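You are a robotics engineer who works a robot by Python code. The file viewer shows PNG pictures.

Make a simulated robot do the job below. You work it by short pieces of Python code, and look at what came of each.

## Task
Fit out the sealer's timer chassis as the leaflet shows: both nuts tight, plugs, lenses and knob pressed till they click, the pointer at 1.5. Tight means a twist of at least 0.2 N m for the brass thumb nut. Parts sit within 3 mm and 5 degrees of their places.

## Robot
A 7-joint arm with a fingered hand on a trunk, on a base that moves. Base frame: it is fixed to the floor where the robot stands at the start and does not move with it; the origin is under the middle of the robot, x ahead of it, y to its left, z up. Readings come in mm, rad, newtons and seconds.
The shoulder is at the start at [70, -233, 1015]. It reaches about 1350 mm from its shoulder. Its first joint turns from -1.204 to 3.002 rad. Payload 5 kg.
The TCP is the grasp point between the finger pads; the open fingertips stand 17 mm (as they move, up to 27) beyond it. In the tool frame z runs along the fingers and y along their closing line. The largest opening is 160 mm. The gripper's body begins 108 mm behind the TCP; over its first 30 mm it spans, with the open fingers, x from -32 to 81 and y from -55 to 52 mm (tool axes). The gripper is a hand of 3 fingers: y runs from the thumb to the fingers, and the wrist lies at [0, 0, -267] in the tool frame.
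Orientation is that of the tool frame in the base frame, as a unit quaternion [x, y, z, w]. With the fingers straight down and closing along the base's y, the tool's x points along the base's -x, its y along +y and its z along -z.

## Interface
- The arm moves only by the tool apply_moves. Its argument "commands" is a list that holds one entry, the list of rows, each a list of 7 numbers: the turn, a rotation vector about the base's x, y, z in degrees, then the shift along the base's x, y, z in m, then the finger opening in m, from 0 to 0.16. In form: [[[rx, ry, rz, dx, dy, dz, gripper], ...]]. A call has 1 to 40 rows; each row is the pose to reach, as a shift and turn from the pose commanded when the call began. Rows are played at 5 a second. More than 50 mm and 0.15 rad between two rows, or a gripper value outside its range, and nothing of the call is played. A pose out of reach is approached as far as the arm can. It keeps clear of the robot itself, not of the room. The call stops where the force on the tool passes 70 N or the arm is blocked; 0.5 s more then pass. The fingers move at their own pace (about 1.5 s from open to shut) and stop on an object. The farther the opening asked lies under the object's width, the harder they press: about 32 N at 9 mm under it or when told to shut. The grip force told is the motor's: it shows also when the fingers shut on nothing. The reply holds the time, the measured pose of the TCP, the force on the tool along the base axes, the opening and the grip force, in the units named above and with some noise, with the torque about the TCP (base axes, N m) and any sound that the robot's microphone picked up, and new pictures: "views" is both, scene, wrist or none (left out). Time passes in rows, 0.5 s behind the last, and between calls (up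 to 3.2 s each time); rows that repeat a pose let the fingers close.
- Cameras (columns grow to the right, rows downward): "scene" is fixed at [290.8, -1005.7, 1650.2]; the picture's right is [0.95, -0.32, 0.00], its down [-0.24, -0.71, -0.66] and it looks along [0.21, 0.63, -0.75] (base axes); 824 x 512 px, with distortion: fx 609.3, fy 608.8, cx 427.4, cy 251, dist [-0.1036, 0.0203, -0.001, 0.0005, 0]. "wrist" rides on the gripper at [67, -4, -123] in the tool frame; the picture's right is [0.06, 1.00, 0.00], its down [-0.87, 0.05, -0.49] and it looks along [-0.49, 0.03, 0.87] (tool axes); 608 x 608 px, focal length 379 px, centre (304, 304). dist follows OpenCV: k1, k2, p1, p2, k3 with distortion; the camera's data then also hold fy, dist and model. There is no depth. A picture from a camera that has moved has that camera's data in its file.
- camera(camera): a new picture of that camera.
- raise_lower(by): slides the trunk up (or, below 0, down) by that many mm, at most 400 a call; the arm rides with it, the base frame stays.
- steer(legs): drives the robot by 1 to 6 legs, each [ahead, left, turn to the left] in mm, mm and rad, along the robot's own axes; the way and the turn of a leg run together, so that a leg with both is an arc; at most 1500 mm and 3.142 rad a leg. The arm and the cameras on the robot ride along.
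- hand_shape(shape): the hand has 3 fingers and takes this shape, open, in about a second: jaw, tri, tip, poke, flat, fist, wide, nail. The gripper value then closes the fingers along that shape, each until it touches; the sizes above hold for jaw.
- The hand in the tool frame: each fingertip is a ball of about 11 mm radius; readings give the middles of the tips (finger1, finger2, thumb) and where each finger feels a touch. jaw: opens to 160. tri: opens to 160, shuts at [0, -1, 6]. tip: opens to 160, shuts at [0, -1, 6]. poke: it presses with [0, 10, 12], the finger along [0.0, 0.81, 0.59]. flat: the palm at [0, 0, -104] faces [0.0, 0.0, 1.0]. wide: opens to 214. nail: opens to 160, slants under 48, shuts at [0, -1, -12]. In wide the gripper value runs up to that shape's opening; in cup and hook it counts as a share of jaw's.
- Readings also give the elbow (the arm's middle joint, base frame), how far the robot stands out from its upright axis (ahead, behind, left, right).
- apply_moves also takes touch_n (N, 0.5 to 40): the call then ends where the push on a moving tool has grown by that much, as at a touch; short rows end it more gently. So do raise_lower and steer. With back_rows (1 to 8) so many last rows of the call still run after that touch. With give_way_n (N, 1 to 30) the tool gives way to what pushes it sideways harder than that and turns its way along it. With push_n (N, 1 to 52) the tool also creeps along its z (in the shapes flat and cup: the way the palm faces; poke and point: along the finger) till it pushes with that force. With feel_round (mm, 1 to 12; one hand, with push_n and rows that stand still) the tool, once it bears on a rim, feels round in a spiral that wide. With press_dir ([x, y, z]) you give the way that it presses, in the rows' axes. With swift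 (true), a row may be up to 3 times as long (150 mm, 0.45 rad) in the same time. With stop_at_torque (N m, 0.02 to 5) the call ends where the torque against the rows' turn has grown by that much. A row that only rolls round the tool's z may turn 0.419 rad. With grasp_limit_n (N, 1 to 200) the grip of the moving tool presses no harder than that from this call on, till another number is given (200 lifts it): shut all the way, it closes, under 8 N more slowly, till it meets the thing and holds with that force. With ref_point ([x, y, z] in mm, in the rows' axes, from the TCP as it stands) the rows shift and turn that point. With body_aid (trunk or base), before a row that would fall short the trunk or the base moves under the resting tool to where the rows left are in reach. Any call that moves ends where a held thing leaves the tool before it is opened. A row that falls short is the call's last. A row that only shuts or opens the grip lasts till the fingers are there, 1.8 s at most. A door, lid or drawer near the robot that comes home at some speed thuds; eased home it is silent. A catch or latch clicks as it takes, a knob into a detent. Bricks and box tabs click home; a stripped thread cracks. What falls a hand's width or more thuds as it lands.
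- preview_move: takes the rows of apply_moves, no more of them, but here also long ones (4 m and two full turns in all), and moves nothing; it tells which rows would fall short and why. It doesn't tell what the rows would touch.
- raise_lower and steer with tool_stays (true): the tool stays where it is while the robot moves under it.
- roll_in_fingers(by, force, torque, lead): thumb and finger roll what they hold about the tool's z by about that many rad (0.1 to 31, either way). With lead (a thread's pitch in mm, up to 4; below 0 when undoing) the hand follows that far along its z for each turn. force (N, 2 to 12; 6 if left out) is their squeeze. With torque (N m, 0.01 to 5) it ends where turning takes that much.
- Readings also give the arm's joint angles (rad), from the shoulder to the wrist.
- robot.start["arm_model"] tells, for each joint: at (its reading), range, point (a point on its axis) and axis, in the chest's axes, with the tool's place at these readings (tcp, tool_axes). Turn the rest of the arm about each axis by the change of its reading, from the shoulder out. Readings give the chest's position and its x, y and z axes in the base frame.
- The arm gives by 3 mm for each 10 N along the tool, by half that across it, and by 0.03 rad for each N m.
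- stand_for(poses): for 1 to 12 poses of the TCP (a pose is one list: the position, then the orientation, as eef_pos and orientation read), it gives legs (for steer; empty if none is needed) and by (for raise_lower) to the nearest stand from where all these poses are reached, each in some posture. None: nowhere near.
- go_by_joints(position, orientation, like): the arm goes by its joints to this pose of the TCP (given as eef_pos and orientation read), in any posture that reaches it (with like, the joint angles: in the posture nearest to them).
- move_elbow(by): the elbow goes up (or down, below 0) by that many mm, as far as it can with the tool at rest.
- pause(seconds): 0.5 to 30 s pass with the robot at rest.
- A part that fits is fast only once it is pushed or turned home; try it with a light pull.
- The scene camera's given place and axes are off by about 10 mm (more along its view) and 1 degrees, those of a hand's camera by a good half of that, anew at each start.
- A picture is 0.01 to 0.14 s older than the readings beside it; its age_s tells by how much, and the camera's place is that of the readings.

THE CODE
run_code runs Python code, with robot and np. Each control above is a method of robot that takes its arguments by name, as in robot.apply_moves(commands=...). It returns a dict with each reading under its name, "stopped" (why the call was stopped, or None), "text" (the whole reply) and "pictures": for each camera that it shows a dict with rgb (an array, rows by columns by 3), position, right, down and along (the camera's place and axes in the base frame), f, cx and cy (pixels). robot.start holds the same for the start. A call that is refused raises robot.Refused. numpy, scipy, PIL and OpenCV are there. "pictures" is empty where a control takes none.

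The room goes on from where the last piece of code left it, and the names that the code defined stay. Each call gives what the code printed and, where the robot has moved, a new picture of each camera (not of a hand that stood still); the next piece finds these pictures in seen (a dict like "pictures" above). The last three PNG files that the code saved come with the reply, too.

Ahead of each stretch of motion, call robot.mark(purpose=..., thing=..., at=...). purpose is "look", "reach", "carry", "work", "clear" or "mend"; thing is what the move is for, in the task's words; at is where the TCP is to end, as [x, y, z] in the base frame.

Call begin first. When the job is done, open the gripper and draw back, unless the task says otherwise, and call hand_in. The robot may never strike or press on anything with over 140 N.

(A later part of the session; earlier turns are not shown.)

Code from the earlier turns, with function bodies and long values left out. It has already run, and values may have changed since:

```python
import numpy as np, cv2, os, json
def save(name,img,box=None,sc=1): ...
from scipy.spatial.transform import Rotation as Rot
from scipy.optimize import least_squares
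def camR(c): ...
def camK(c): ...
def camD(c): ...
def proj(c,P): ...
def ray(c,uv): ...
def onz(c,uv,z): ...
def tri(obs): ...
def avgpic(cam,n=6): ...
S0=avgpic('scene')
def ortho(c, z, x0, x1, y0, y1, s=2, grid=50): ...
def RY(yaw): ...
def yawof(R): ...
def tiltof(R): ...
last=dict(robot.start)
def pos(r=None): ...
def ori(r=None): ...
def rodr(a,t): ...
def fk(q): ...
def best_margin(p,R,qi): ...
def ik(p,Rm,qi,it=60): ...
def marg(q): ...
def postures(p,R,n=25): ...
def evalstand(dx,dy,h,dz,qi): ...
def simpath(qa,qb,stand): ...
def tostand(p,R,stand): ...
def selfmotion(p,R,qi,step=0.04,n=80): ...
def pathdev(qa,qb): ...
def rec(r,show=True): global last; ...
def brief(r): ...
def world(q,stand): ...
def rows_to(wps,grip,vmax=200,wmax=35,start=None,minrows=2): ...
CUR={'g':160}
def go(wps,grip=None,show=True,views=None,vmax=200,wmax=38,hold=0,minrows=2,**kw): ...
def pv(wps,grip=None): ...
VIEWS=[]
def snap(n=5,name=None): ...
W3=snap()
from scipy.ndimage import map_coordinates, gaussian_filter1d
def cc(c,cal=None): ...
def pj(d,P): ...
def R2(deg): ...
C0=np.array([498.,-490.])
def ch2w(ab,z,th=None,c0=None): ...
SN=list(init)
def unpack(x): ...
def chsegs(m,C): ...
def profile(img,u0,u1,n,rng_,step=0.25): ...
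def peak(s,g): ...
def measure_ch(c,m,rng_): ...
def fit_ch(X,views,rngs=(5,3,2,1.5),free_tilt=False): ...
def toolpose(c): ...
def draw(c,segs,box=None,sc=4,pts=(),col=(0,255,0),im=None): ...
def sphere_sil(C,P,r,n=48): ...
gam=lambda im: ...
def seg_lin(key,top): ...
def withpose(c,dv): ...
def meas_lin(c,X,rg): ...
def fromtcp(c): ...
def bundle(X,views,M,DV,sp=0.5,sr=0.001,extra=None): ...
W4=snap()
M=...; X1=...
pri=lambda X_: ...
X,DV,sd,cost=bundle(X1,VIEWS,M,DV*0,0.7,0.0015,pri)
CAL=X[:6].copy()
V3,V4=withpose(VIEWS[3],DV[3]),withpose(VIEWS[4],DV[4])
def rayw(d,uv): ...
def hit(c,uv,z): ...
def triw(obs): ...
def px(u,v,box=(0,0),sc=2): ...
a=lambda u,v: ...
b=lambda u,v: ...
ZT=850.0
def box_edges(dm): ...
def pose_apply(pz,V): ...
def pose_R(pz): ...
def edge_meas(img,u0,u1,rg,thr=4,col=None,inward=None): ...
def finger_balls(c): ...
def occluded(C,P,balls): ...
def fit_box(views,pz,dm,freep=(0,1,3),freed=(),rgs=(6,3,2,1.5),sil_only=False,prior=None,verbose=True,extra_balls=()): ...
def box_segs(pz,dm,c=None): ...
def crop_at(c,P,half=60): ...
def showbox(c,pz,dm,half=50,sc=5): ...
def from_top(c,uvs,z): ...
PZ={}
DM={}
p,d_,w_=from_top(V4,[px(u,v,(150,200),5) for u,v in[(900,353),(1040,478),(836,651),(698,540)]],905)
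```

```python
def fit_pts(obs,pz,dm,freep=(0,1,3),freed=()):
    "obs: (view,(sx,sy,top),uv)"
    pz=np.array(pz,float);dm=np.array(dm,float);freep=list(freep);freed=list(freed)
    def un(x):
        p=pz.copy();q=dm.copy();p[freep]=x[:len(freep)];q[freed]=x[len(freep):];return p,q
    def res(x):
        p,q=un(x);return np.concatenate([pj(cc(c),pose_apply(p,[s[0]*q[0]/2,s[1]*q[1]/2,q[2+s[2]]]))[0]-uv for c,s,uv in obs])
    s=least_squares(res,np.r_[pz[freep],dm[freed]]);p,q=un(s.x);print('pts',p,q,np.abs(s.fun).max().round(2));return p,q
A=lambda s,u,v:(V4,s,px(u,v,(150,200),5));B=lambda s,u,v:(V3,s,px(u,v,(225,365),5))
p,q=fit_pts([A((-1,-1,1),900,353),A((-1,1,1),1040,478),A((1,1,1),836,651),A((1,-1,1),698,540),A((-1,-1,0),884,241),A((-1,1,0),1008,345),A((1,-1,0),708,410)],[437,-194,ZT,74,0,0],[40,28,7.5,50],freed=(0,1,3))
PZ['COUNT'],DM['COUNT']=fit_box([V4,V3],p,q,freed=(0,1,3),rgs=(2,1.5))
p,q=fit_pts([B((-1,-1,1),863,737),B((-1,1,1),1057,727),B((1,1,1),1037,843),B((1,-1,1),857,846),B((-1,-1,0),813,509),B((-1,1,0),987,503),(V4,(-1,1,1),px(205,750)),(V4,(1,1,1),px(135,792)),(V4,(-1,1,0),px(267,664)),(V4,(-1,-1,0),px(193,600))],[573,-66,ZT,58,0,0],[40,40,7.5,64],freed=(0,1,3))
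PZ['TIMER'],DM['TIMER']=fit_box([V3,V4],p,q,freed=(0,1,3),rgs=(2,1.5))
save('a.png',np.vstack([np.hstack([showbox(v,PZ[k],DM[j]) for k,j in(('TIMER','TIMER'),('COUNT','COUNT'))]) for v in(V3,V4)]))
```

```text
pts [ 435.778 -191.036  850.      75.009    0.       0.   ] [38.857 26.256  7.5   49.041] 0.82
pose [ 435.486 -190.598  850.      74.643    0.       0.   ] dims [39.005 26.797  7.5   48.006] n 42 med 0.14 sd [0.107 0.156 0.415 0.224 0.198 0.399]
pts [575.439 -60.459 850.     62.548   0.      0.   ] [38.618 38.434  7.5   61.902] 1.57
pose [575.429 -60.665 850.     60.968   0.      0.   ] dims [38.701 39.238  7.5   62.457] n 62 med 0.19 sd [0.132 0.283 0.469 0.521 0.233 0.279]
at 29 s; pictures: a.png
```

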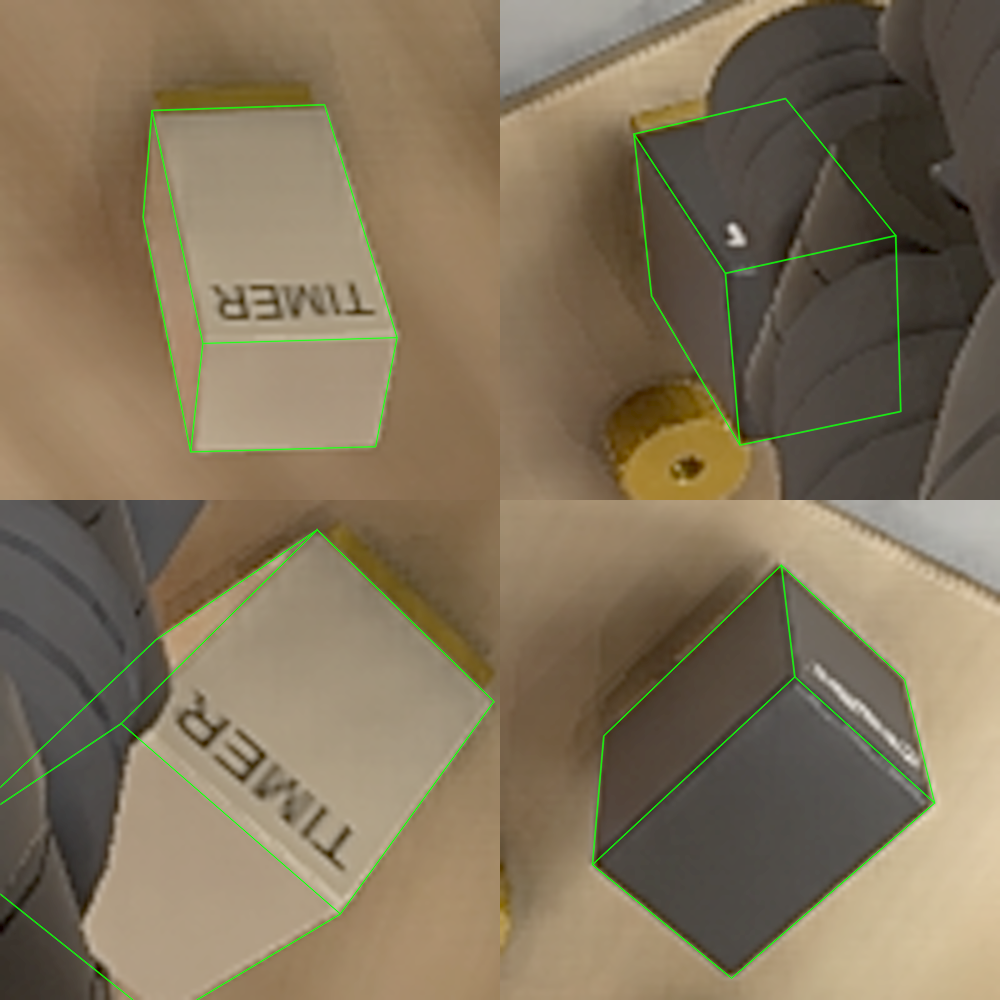

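```python
p=PZ['COUNT']
robot.mark(purpose='reach',thing='black COUNT plug',at=[p[0],p[1],890])
r=go([((p[0],p[1],938),RY(p[3]+90))],62)
c=snap()
p2,_=fit_box([c],p,DM['COUNT'],rgs=(8,4,2,1.5))
p3,d3=fit_box([c],p2,DM['COUNT'],freed=(0,1,3),rgs=(2,1.5))
save('a.png',gam(draw(c,box_segs(p2,DM['COUNT'],c),None,2)))
print(toolpose(c)[0])
```

```text
clock: 31.7 | eef_pos: [436.3, -191.0, 939.4] | contact_force: [1.2, 0.5, -0.7] | torque: [-0.01, -0.03, 0.02] | grip_width: 57.9 | grip_force: 0.2 | shape: tip | fingertips: [[14.9, 35.6, 6.4], [-14.7, 36.6, 5.2], [0.7, -42.5, 3.9]] | joint angles: [1.501, 0.682, -2.049, 2.25, -1.189, -0.368, -1.422] | joints allow a turn about the tool's z of: [4.363, -1.571] | stops so far: 1 | yaw 164.83 tilt [ 0.083 -0.242]
pose [ 437.744 -191.157  850.      76.091    0.       0.   ] dims [39.005 26.797  7.5   48.006] n 5 med 0.03 sd [24.051 97.071  1.392]
pose [ 437.744 -191.157  850.      76.091    0.       0.   ] dims [39.005 26.797  7.5   48.006] n 5 med 0.03 sd [25.506 97.091  1.392 15.    14.958 14.984]
[ 435.638 -190.575  938.663]
at 32 s; pictures: scene, wrist, a.png
```

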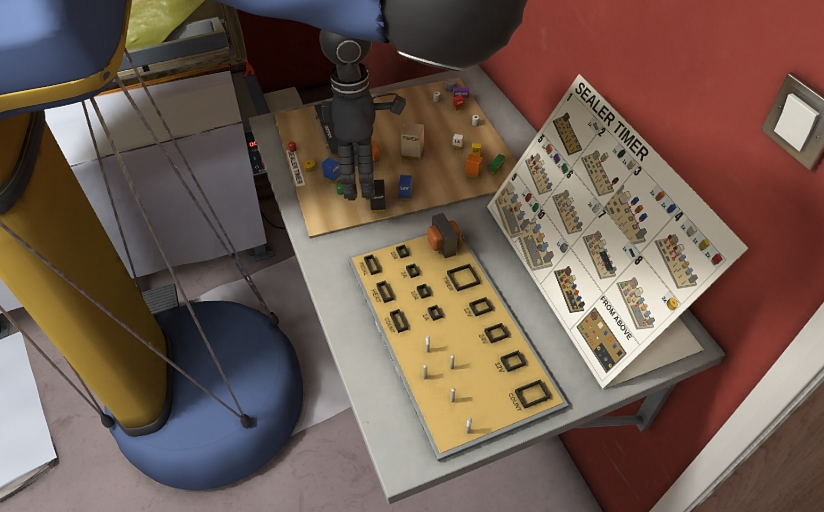

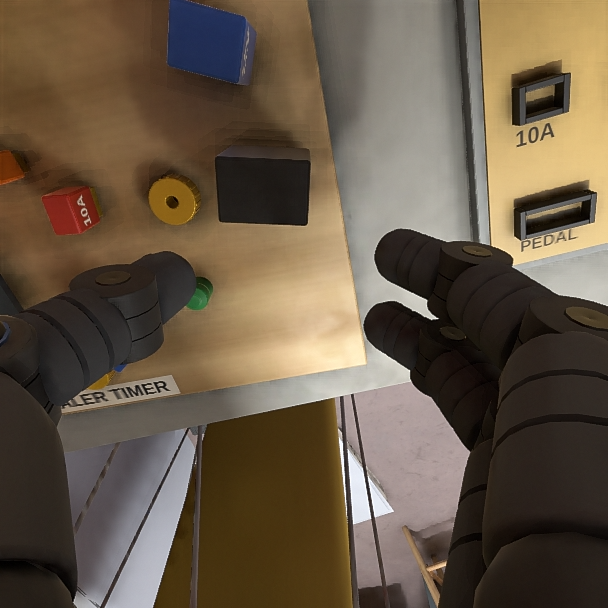

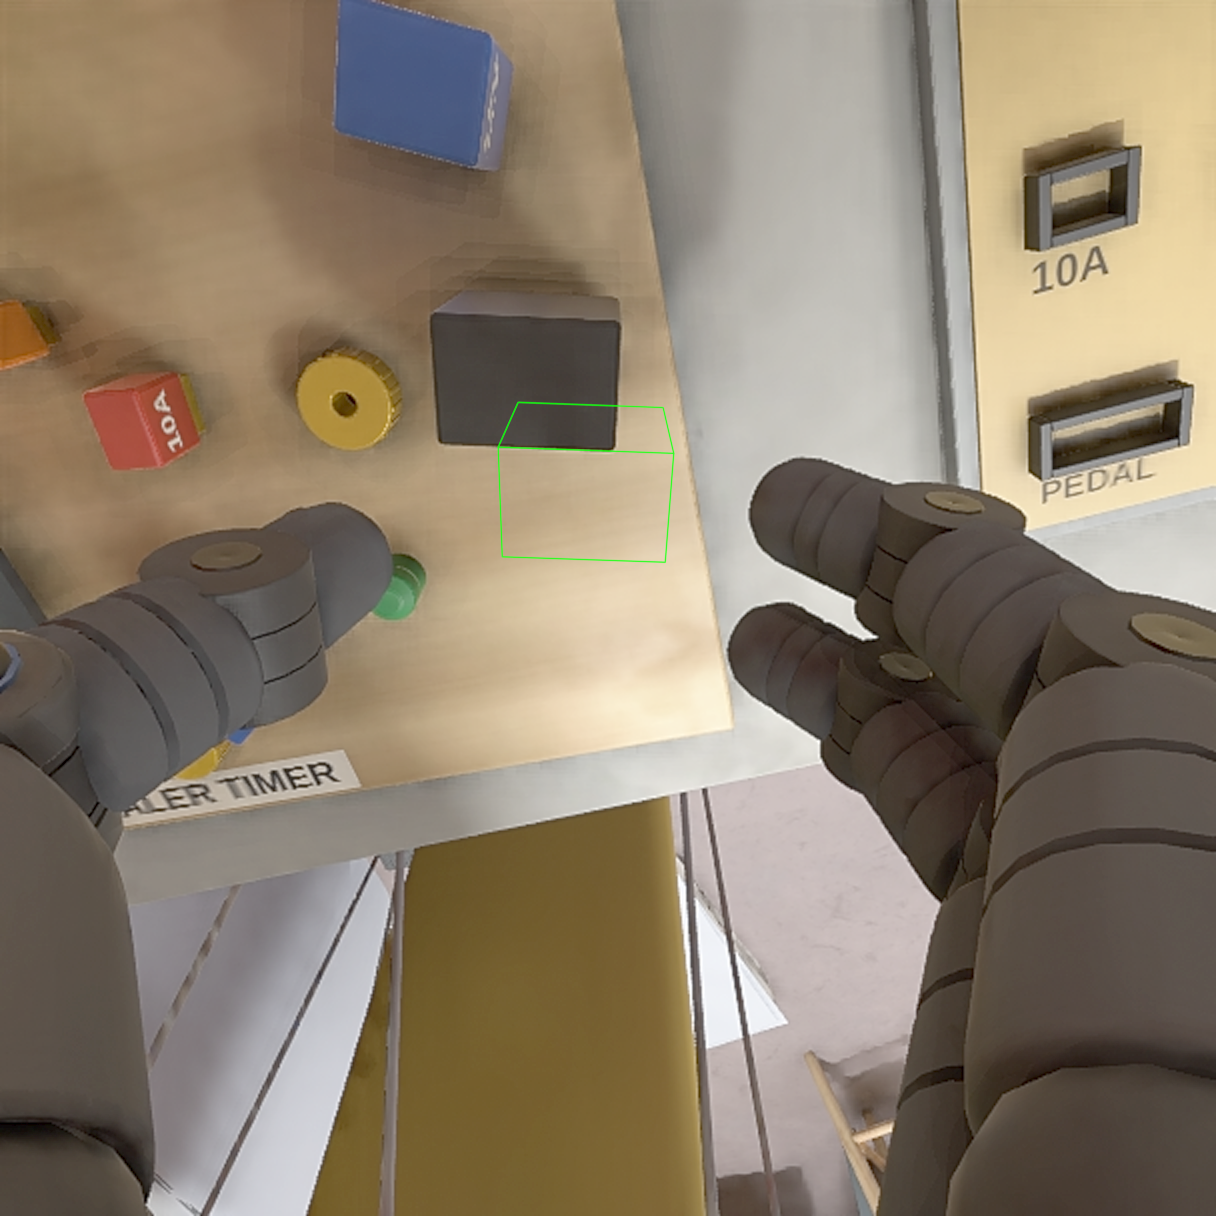

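```python
p,d_,w_=from_top(c,[px(*u) for u in[(621,321),(616,451),(439,444),(431,313)]],898);print(p,d_,w_)
PZ['COUNT'],_=fit_box([c],p,DM['COUNT'],rgs=(3,2,1.5))
p3,d3=fit_box([c],PZ['COUNT'],DM['COUNT'],freed=(0,1,3),rgs=(2,1.5))
p4,_=fit_box([c],PZ['V_a'],DM['V'],rgs=(4,2,1.5))
print('nut',hit(c,px(344,404),860.2))
mm=unpack(X);print(len(measure_ch(c,mm,2)),len(measure_ch(c,mm,4)))
im=draw(c,box_segs(PZ['COUNT'],DM['COUNT'],c)+box_segs(p4,DM['V'],c)+[(s[1],s[2]) for s in chsegs(mm,cc(c)['position']) if s[0][0] in('F1','PEDAL')],(0,0,608,300),2.5)
save('a.png',gam(im))
S2=avgpic('scene',4)
save('b.png',np.vstack([S0['rgb'][60:240,270:530],S2['rgb'][60:240,270:530]]),None,4)
print(last['text'])
```

```text
[ 467.135 -185.256  850.      75.839    0.       0.   ] 39.028790721313264 27.31335663101415
pose [ 467.242 -184.957  850.      75.397    0.       0.   ] dims [39.005 26.797  7.5   48.006] n 33 med 0.34 sd [0.099 0.074 0.453]
pose [ 466.96  -184.813  850.      75.908    0.       0.   ] dims [39.563 27.545  7.5   46.803] n 33 med 0.09 sd [0.166 0.153 0.233 0.255 0.28  1.043]
pose [ 523.159 -177.526  850.      65.313    0.       0.   ] dims [26.493 21.192  7.528 42.691] n 28 med 0.25 sd [0.051 0.055 0.39 ]
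nut [ 464.956 -130.595  860.2  ]
0 12
clock: 31.7
eef_pos: [436.3, -191.0, 939.4]
orientation: [0.991, -0.132, 0.001, 0.002]
contact_force: [1.2, 0.5, -0.7]
torque: [-0.01, -0.03, 0.02]
grip_width: 57.9
grip_force: 0.2
shape: tip
fingertips: [[14.9, 35.6, 6.4], [-14.7, 36.6, 5.2], [0.7, -42.5, 3.9]]
joint angles: [1.501, 0.682, -2.049, 2.25, -1.189, -0.368, -1.422]
elbow: [441.0, -580.4, 1456.8]
joints allow a turn about the tool's z of: [4.363, -1.571]
trunk travel left (down, up): [-903.0, 37.0]
robot x, y, heading: [-49.8, 8.1, -0.058]
stands out: [622.0, 280.0, 280.0, 661.0]
chest position: [-45.6, 3.5, 1509.4]
chest axes: [[0.9983, -0.0584, -0.0041], [0.0584, 0.9983, 0.0039], [0.0038, -0.0041, 1.0]]
stops so far: 1
at 32 s; pictures: a.png, b.png
```

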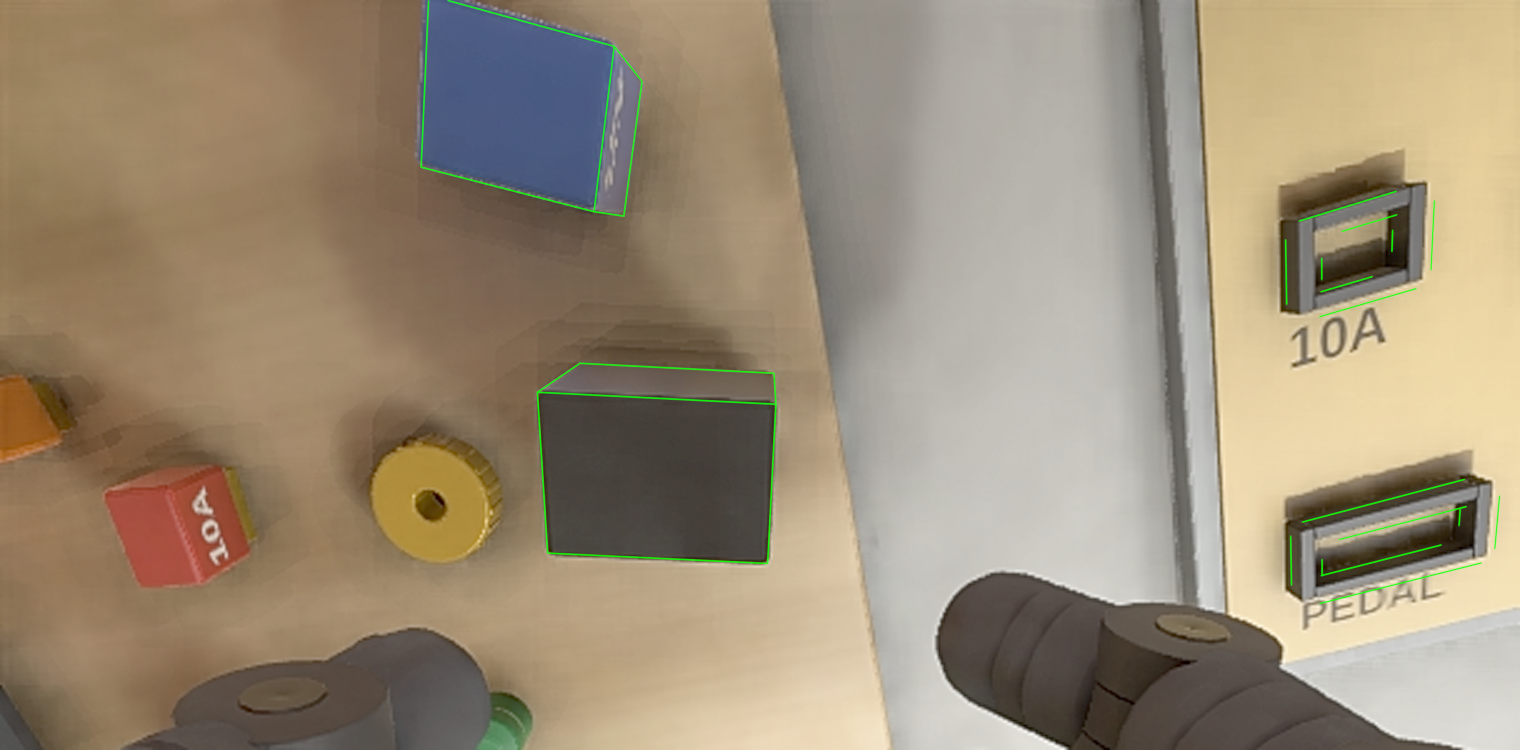

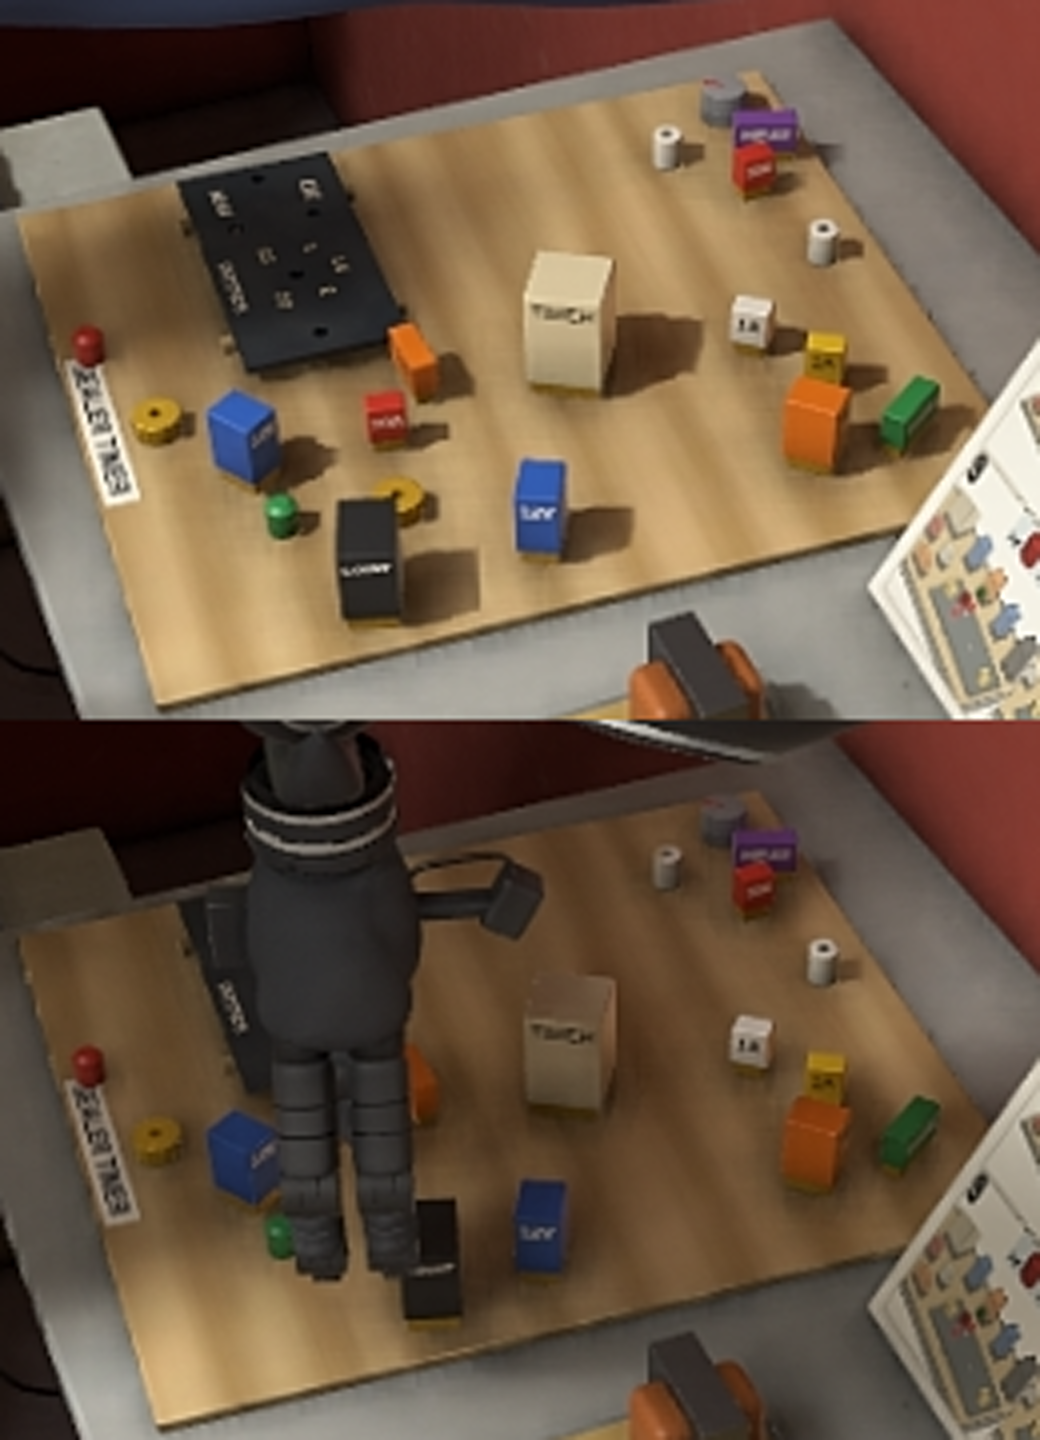

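```python
CV=list(VIEWS[:5]);CM=list(M);CDV=DV.copy()
def locate(c,X,span=4):
    "pose correction of one view against the chassis model"
    mm=unpack(X);best=max([(len(measure_ch(withpose(c,np.r_[0,0,0,dx,dy,0]),mm,1.6)),-dx*dx-dy*dy,dx,dy) for dx in np.arange(-span,span+.1,1) for dy in np.arange(-span,span+.1,1)])
    return np.r_[0,0,0,best[2],best[3],0],best[0]
def addview(c,dv=None,sp=0.7,sr=0.0015):
    global X,CDV,CAL
    if dv is None: dv,n=locate(c,X)
    CV.append(c);CM.append(None);CDV=np.vstack([CDV,dv])
    for rg in(2.5,1.5):
        CM[-1]=meas_lin(withpose(c,CDV[-1]),X,rg)
        X,CDV,sd,cost=bundle(X,CV,CM,CDV,sp,sr,pri)
    CAL=X[:6].copy();print('n',len(CM[-1]['U']),'cost',round(cost,1),X[:9],sd[:9]);print(CDV*[57.3,57.3,57.3,1,1,1])
addview(c)
def hit_tool(c,uv,axis,val):
    tp,tR=toolpose(c);d=cc(c);o=tR.inv().apply(d['position']-tp);v=tR.inv().apply(rayw(d,uv));return o+v*(val-o[axis])/v[axis]
for nm,uv,xv in[('f1 dip',px(955,503),26),('f1 pip',px(1180,636),28),('f2 dip',px(904,666),-4),('th dip',px(226,556),12)]:
    print(nm,hit_tool(c,uv,0,xv))
print('open',hit_tool(W4,px(1155,527),0,26),hit_tool(W4,px(20,545),0,12))
tp,tR=toolpose(c);segs=[]
for tip in c['tips']:
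    S=sphere_sil(cc(c)['position'],tp+tR.apply(tip),11);segs+=list(zip(S[:-1],S[1:]))
save('a.png',gam(draw(c,segs,(100,200,500,400),3.5)))
```

```text
n 12 cost 64.8 [  0.006  -0.006  -0.      7.044   1.399  -0.302   4.189 852.729   7.705] [0.002 0.002 0.003 0.765 0.803 0.926 0.163 1.307 0.16 ]
[[ 0.068  0.025  0.018 -0.104  0.31   0.426]
 [-0.036 -0.016  0.046  0.162  0.111  0.511]
 [-0.056  0.02   0.11  -0.172 -0.345 -0.371]
 [ 0.007  0.051 -0.217 -0.187  0.114 -0.166]
 [ 0.01  -0.035  0.012  0.613  0.212 -0.24 ]
 [ 0.012  0.043  0.023 -0.333 -0.405 -0.16 ]]
f1 dip [ 26.     59.006 -11.308]
f1 pip [ 28.     65.641 -54.121]
f2 dip [ -4.     58.12  -12.361]
th dip [ 12.    -54.659 -16.129]
open [ 26.     87.551 -16.719] [ 12.    -86.3   -16.304]
at 32 s; pictures: a.png
```

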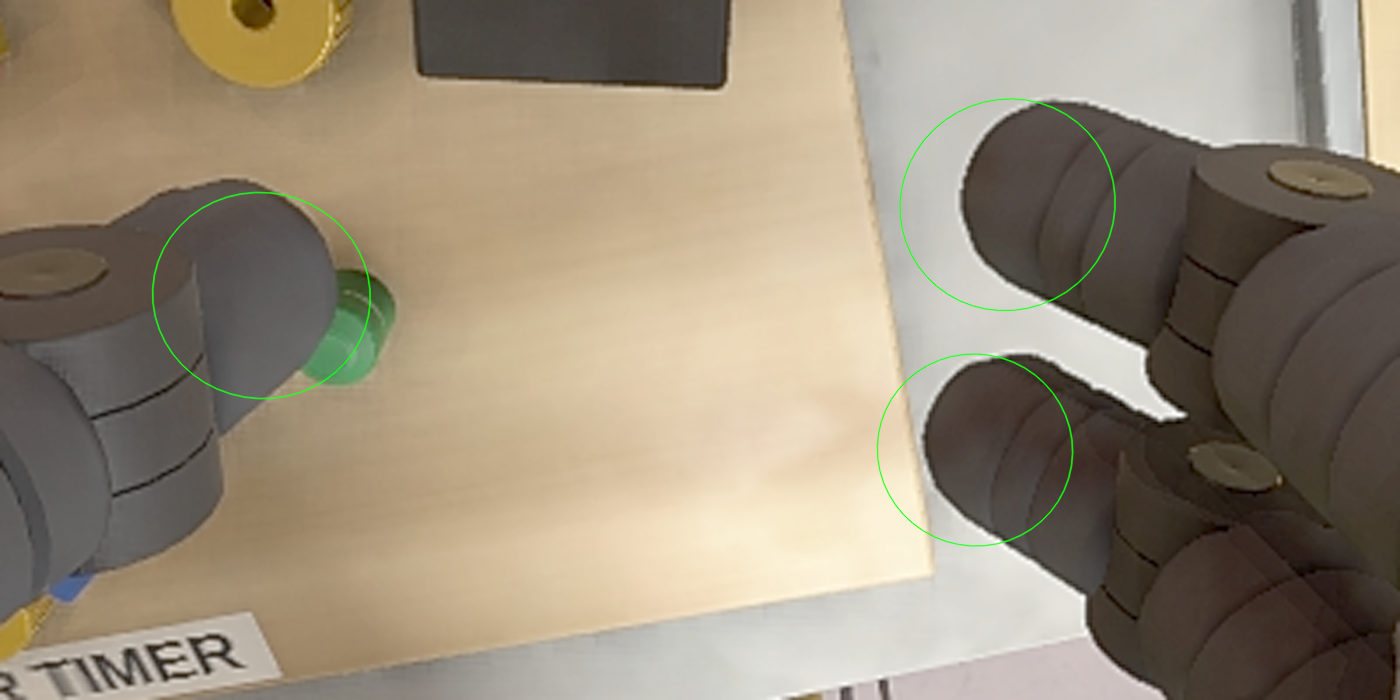

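```python
def go(wps,grip=None,show=True,views=None,vmax=200,wmax=38,hold=0,minrows=2,start=None,tail=(),**kw):
    if grip is None: grip=CUR['g']
    rows=rows_to(wps,grip,vmax,wmax,minrows=minrows,start=start);rows+= [rows[-1]]*hold
    for g in tail: rows.append(rows[-1][:6]+[g/1000])
    assert len(rows)<=40,len(rows)
    if views: kw['views']=views
    r=robot.apply_moves(commands=[rows],**kw);CUR['g']=rows[-1][6]*1000
    return rec(r,show)
def grip(g,show=True,n=1,**kw):
    r=robot.apply_moves(commands=[[[0,0,0,0,0,0,g/1000]]*n],**kw);CUR['g']=g;return rec(r,show)
def still(n=4,t=0.5):
    rec(robot.pause(seconds=t),False);return snap(n)
p,_=fit_box([c],PZ['COUNT'],[39.5,27.5,7.5,47.5],rgs=(3,2,1.5));DM['COUNT']=np.array([39.5,27.5,7.5,47.5])
robot.mark(purpose='reach',thing='black COUNT plug',at=[p[0],p[1],890])
Rg=RY(p[3]+90)
r=go([((p[0]-3,p[1]-.5,926),Rg),((p[0],p[1],912),Rg),((p[0],p[1],890),Rg)],62,start=toolpose(c),vmax=90)
c=still();print(last['fingertips'],last['grip_width'],toolpose(c)[0])
p2,d2=fit_box([c],p,DM['COUNT'],rgs=(4,2,1.5))
tp,tR=toolpose(c);segs=[]
print('in tool',tR.inv().apply(p2[:3]-tp))
for tip in c['tips']:
    S=sphere_sil(cc(c)['position'],tp+tR.apply(tip),11);segs+=list(zip(S[:-1],S[1:]))
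save('a.png',gam(draw(c,segs+box_segs(p2,DM['COUNT'],c),(100,180,500,420),3.5)))
```

```text
pose [ 466.249 -184.848  850.      76.117    0.       0.   ] dims [39.5 27.5  7.5 47.5] n 33 med 0.14 sd [0.054 0.044 0.26 ]
clock: 33.3 | eef_pos: [465.9, -185.2, 888.7] | contact_force: [0.3, 1.0, -0.7] | torque: [-0.05, 0.02, 0.02] | grip_width: 60.2 | grip_force: 0.0 | shape: tip | fingertips: [[15.0, 41.4, 7.8], [-15.1, 40.2, 6.5], [-0.3, -43.1, 5.8]] | joint angles: [1.436, 0.653, -2.061, 2.121, -1.124, -0.382, -1.55] | joints allow a turn about the tool's z of: [4.538, -1.571] | stops so far: 1 | yaw 166.11 tilt [-0.341  0.042]
[[15.0, 41.4, 7.8], [-15.1, 40.2, 6.5], [-0.3, -43.1, 5.8]] 60.2 [ 466.648 -184.66   888.75 ]
pose [ 466.994 -184.504  850.      75.875    0.       0.   ] dims [39.5 27.5  7.5 47.5] n 32 med 0.13 sd [0.044 0.04  0.229]
in tool [ 0.43  -0.155 38.749]
at 34 s; pictures: scene, wrist, a.png
```

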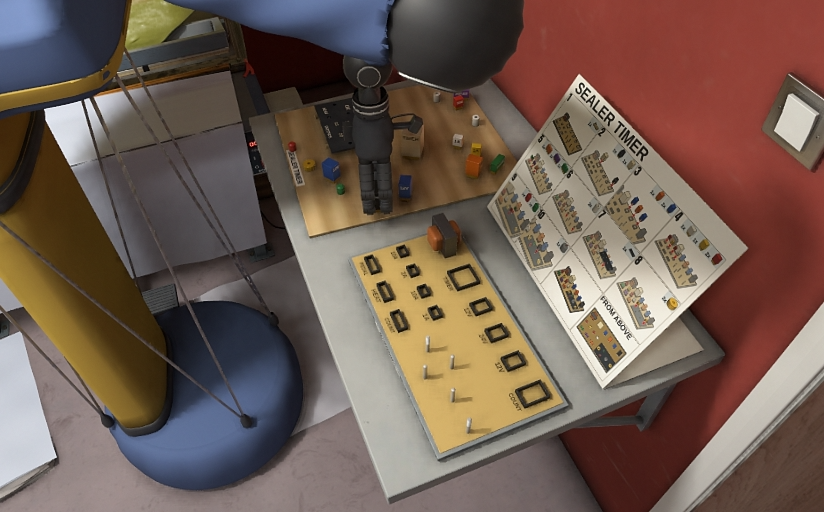

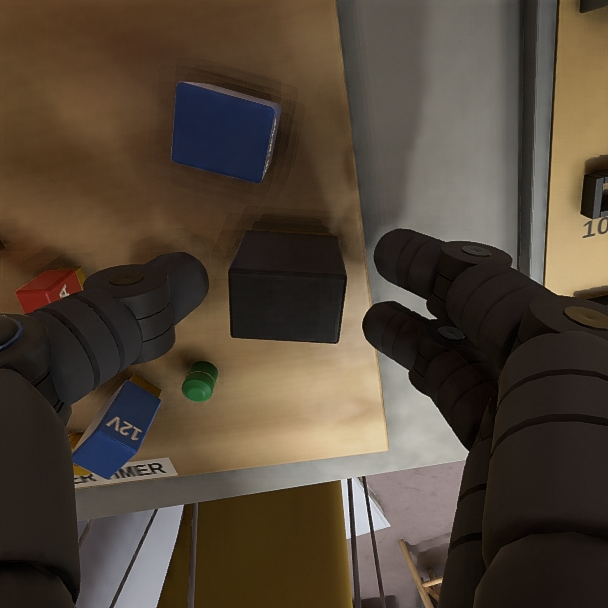

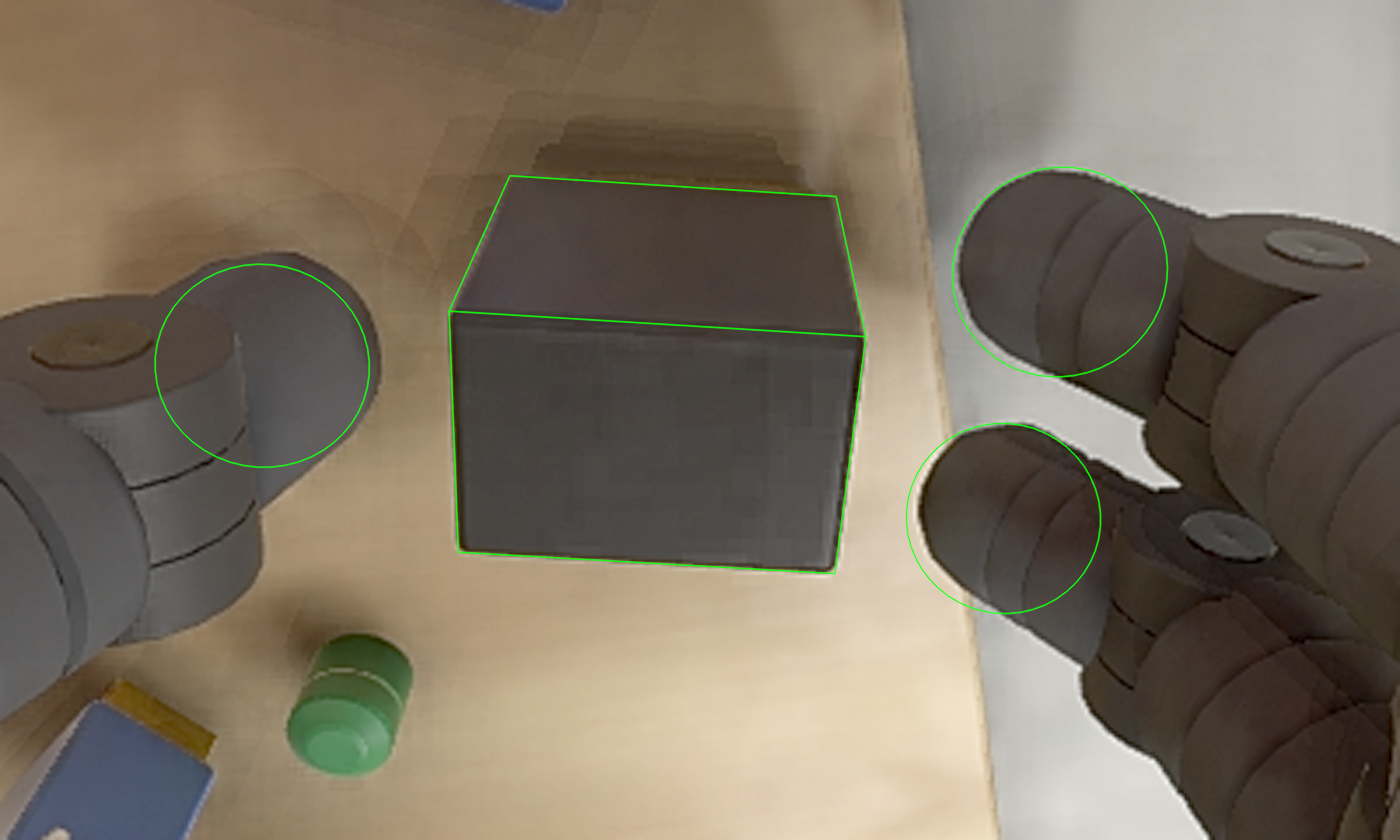

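```python
r=grip(28,n=2)
c=snap()
p3,_=fit_box([c],p2,DM['COUNT'],freep=(0,1,2,3,4,5),rgs=(4,2,1.5),prior=[3,3,1,3,2,2])
def inhand(c,pz):
    tp,tR=toolpose(c);return tR.inv().apply(pz[:3]-tp),tR.inv()*pose_R(pz)
def fromhand(c,h):
    tp,tR=toolpose(c);e=(tR*h[1]).as_euler('xyz',degrees=True);return np.r_[tp+tR.apply(h[0]),e[2],e[0],e[1]]
H=inhand(c,p3);print(H[0])
save('a.png',showbox(c,p3,DM['COUNT'],110,5))
```

```text
clock: 35.1 | eef_pos: [465.9, -185.2, 888.9] | contact_force: [-1.3, 0.5, 0.2] | mean force: [-0.03, 0.07, -0.07] | torque: [0.02, 0.0, -0.02] | grip_width: 36.1 | grip_force: 28.9 | shape: tip | fingertips: [[15.2, 27.5, 5.6], [-14.9, 28.2, 6.4], [0.2, -27.9, 4.5]] | touch: [[13.4, 20.1, 5.7], [-14.8, 19.6, 6.5], [0.2, -20.0, 3.5]] | joint angles: [1.436, 0.653, -2.061, 2.121, -1.124, -0.382, -1.55] | joints allow a turn about the tool's z of: [4.538, -1.571] | stops so far: 1 | yaw 166.11 tilt [-0.241 -0.086]
pose [ 467.021 -184.963  851.908   75.409    0.558   -1.018] dims [39.5 27.5  7.5 47.5] n 27 med 0.08 sd [0.109 0.343 0.244 0.359 0.205 0.477]
[ 0.534  0.181 36.74 ]
at 35 s; pictures: scene, wrist, a.png
```

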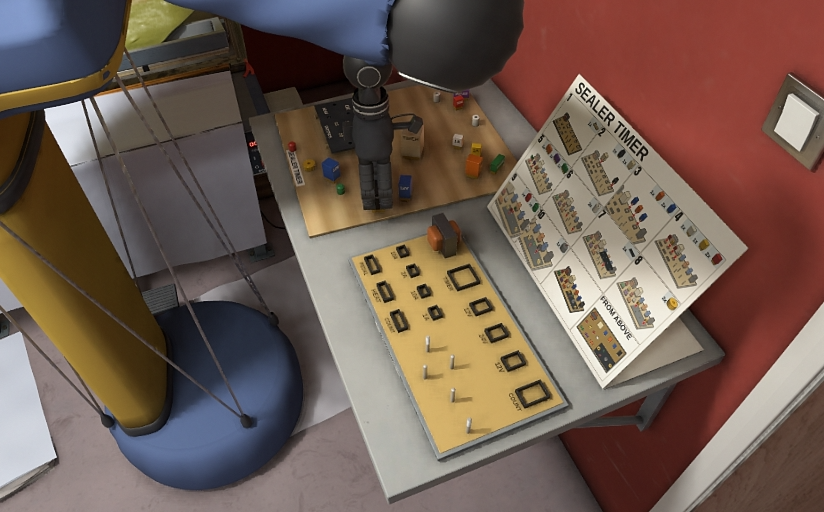

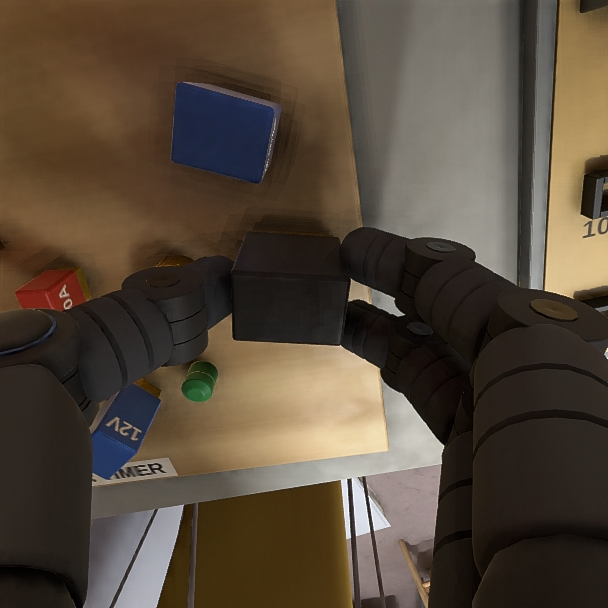

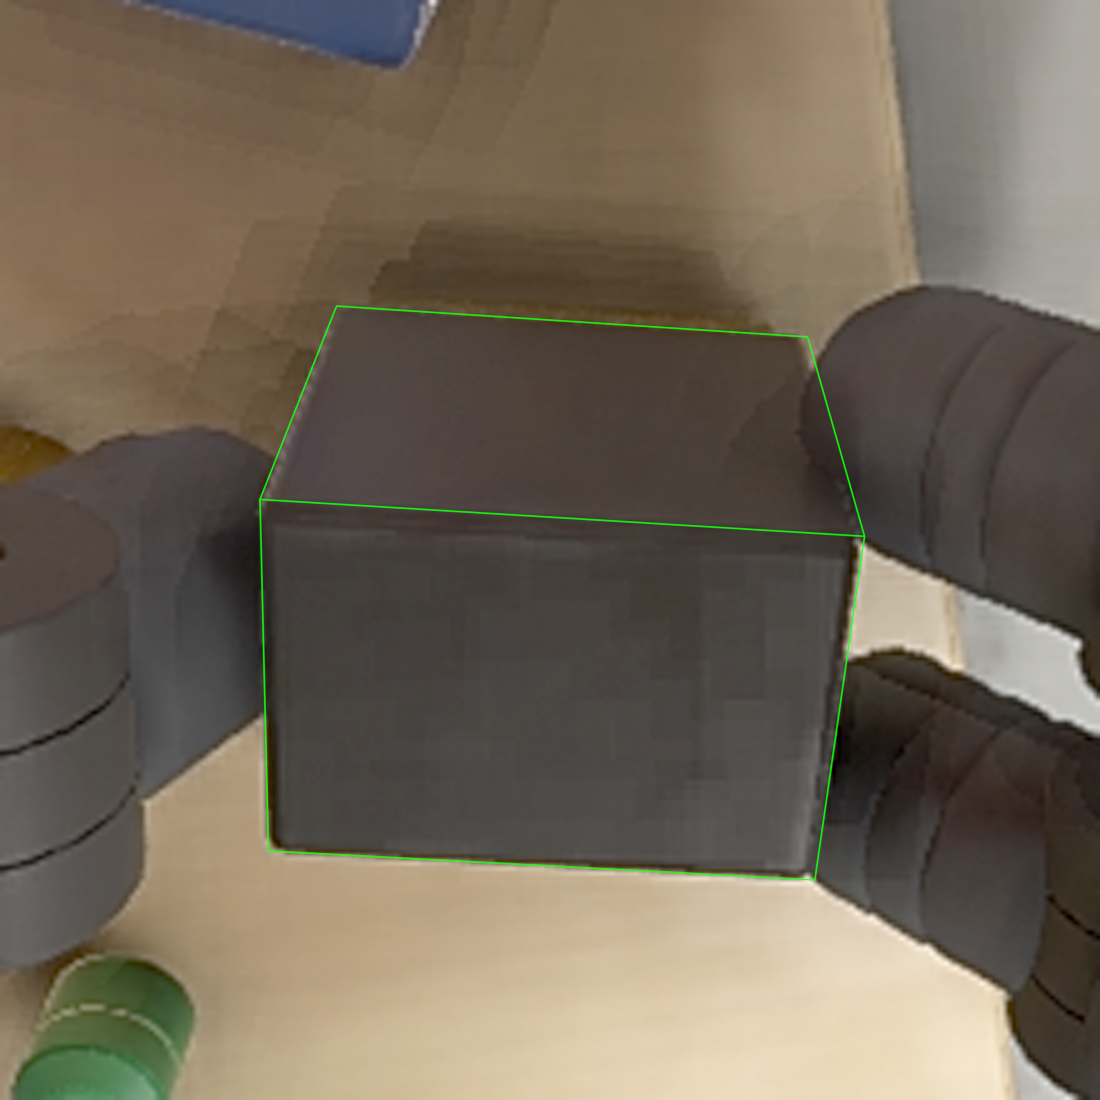

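```python
SOLIDS={}   # name -> (pose,dims) of boxes on the chassis
def sock(n):
    m=unpack(X);return np.r_[R2(m['th'])@m['cen'][SN.index(n)]+C0,m['z0']]
def TH(): return X[6]
def ray_box(C,P,pz,dm,pad=1.5):
    R=pose_R(pz).inv();o=R.apply(C-pz[:3]);e=R.apply(P-pz[:3]);v=e-o
    lo=np.array([-dm[0]/2-pad,-dm[1]/2-pad,dm[2]-pad]);hi=np.array([dm[0]/2+pad,dm[1]/2+pad,dm[3]+pad])
    v=np.where(np.abs(v)<1e-9,1e-9,v);t0=(lo-o)/v;t1=(hi-o)/v
    return max(np.minimum(t0,t1).max(),0)<min(np.maximum(t0,t1).min(),1)
def finger_balls(c):
    tp,tR=toolpose(c);out=[]
    for t in c['tips']:
        sg=np.sign(t[1]);ay=abs(t[1])
        dip=np.array([t[0],sg*max(ay*0.62+(32 if sg>0 else 28),ay-3),t[2]-20]);pip=np.array([t[0],sg*(66 if sg>0 else 66),-56.]);base=np.array([t[0],sg*45,-100.])
        for a,b,r0,r1 in((t,dip,12.5,15),(dip,pip,15,17),(pip,base,17,18)):
            for s in np.linspace(0,1,5): out.append((tp+tR.apply(a+(b-a)*s),r0+(r1-r0)*s))
    return out
def measure_ch(c,m,rng_):
    d=cc(c,m['cal']);img=c['rgb'].astype(np.float32);out=[];C=d['position']
    sgs=chsegs(m,C)
    if 'vis' not in c['cache']:
        balls=finger_balls(c);boxes=list(c.get('solids',[]))+([(fromhand(c,c['held'][0]),np.array(c['held'][1])*[1,1,0,1])] if c.get('held') else [])
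        vis=[]
        for key,P0,P1,Ps in sgs:
            ok=((np.array([P0,P1])-C)@d['Rn'][2]).min()>40
            if ok:
                u=pj(d,np.array([P0,P1]));ok=u.min()>2 and u.max()<606
            if ok: ok=not any(occluded(C,P,balls) or any(ray_box(C,P,*bx) for bx in boxes) for P in(P0,(P0+P1)/2,P1))
            vis.append(ok)
        c['cache']['vis']=vis
    for j,(key,P0,P1,Ps) in enumerate(sgs):
        if not c['cache']['vis'][j]: continue
        u0,u1,us=pj(d,np.array([P0,P1,Ps]));t=u1-u0
        if np.linalg.norm(t)<3: continue
        t/=np.linalg.norm(t);n=np.array([-t[1],t[0]]);n*=np.sign(n@(us-u0))
        s,pr=profile(img,u0,u1,n,rng_+2)
        if s is None: continue
        f=pr[:,0]-pr[:,2] if key[0]=='pl' else pr[:,0]-0.5*pr[:,2]
        g=gaussian_filter1d(f,2,order=1)*4;k=np.abs(s)<=rng_
        p=peak(s[k],g[k])
        if p is None or g[k].max()<10: continue
        i=np.argmin(np.abs(s-p));o=pr[min(i+7,len(s)-1)];inn=pr[max(i-7,0)]
        if o[0]-o[2]<38 or inn[0]-inn[2]>35: continue
        if key[0]=='pl' and inn.mean()<55: continue
        out.append((j,(u0+u1)/2+p*n,n))
    return out
HELD=None
def snap(n=4,name=None):
    c=avgpic('wrist',n);c['tp']=pos();c['tR']=ori();c['tips']=np.array(last['fingertips']);c['name']=name or str(len(VIEWS));c['q']=last['joint angles']
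    c['cache']={};c['solids']=list(SOLIDS.values());c['held']=HELD
    VIEWS.append(c);return c
for v in VIEWS+CV: v.setdefault('cache',{})
SOLIDS['trafo']=(np.array([563,-323,853,4.2,0,0.]),np.array([66,62,0,56.]))
def pnp(c,sp=(2,2,1.0),sr=0.002,verbose=True):
    dv,n=locate(c,X,3);mm0=unpack(X)
    for rg in(3,2,1.5):
        mm=meas_lin(withpose(c,dv),X,rg)
        P=mm['A']@X[7:48]+mm['b'];P[:,:2]=P[:,:2]@R2(X[6]).T+C0
        def res(x):
            u=pj(cc(withpose(c,x)),P);return np.r_[(((u-mm['U'])*mm['N']).sum(1)+X[48]*(~mm['pl']))/0.3,x[:2]/sr,x[2]/0.005,x[3:]/sp]
        s=least_squares(res,dv,loss='soft_l1',x_scale=[.001]*3+[1]*3);dv=s.x
    sd=np.sqrt(np.diag(np.linalg.pinv(s.jac.T@s.jac)))
    if verbose: print('pnp n',len(P),'dv',dv*[57.3,57.3,57.3,1,1,1],'sd',sd[3:],'med px',(np.median(np.abs(s.fun[:len(P)]))*.3).round(2))
    return withpose(c,dv),dv
def tool_for(H,P,yaw):
    "tool pose that puts the held part upright at P with that yaw"
    R=Rot.from_euler('z',yaw,degrees=True)*H[1].inv();return np.array(P)-R.apply(H[0]),R
def chdraw(c): return [(s[1],s[2]) for s,v in zip(chsegs(unpack(X),cc(c)['position']),c['cache']['vis']) if v]
H=(H[0]+[0,0,1.0],Rot.from_rotvec(0.5*(H[1]*inhand(c,p2)[1].inv()).as_rotvec())*inhand(c,p2)[1])
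HELD=(H,DM['COUNT'])
S=sock('COUNT');print(S)
tp,tR=tool_for(H,S+[0,0,26],TH())
robot.mark(purpose='carry',thing='black COUNT plug',at=list(tool_for(H,S,TH())[0]))
p0=pos();y0=yawof(ori())
r=go([(p0+[0,0,30],ori()),(p0+[10,-45,72],RY(y0-8)),((tp[0]-15,tp[1]+70,tp[2]+42),RY(TH()+90+5)),(tp,tR)],start=toolpose(c),vmax=210)
c=still()
cw,dv=pnp(c)
ph,_=fit_box([cw],fromhand(cw,H),DM['COUNT'],freep=(0,1,2,3,4,5),rgs=(4,2,1.5),prior=[3,3,.7,3,1,1])
print(inhand(cw,ph)[0],H[0])
save('a.png',gam(draw(cw,chdraw(cw)+box_segs(ph,DM['COUNT'],cw),None,2)))
```

```text
[ 571.572 -648.472  852.729]
clock: 38.6 | eef_pos: [569.9, -648.1, 916.7] | contact_force: [0.4, 0.1, -0.7] | torque: [0.06, -0.02, -0.02] | grip_width: 36.1 | grip_force: 28.6 | shape: tip | fingertips: [[15.2, 27.5, 5.6], [-14.9, 28.2, 6.4], [0.2, -27.9, 4.5]] | touch: [[12.9, 19.6, 7.3], [-14.7, 20.7, 6.2], [0.0, -19.7, 3.8]] | joint angles: [1.548, 1.194, -2.044, 1.634, -1.086, -0.045, -1.279] | joints allow a turn about the tool's z of: [4.363, -1.745] | stops so far: 1 | yaw 94.62 tilt [-0.479 -0.182]
pnp n 57 dv [-0.052 -0.014  0.136  1.014  1.147 -0.978] sd [0.153 0.091 0.241] med px 0.09
pose [ 570.851 -647.906  876.936    4.695   -0.979    0.182] dims [39.5 27.5  7.5 47.5] n 31 med 0.22 sd [0.227 0.125 0.308 0.322 0.268 0.342]
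[ 0.575  0.573 37.636] [ 0.534  0.181 37.74 ]
at 39 s; pictures: scene, wrist, a.png
```

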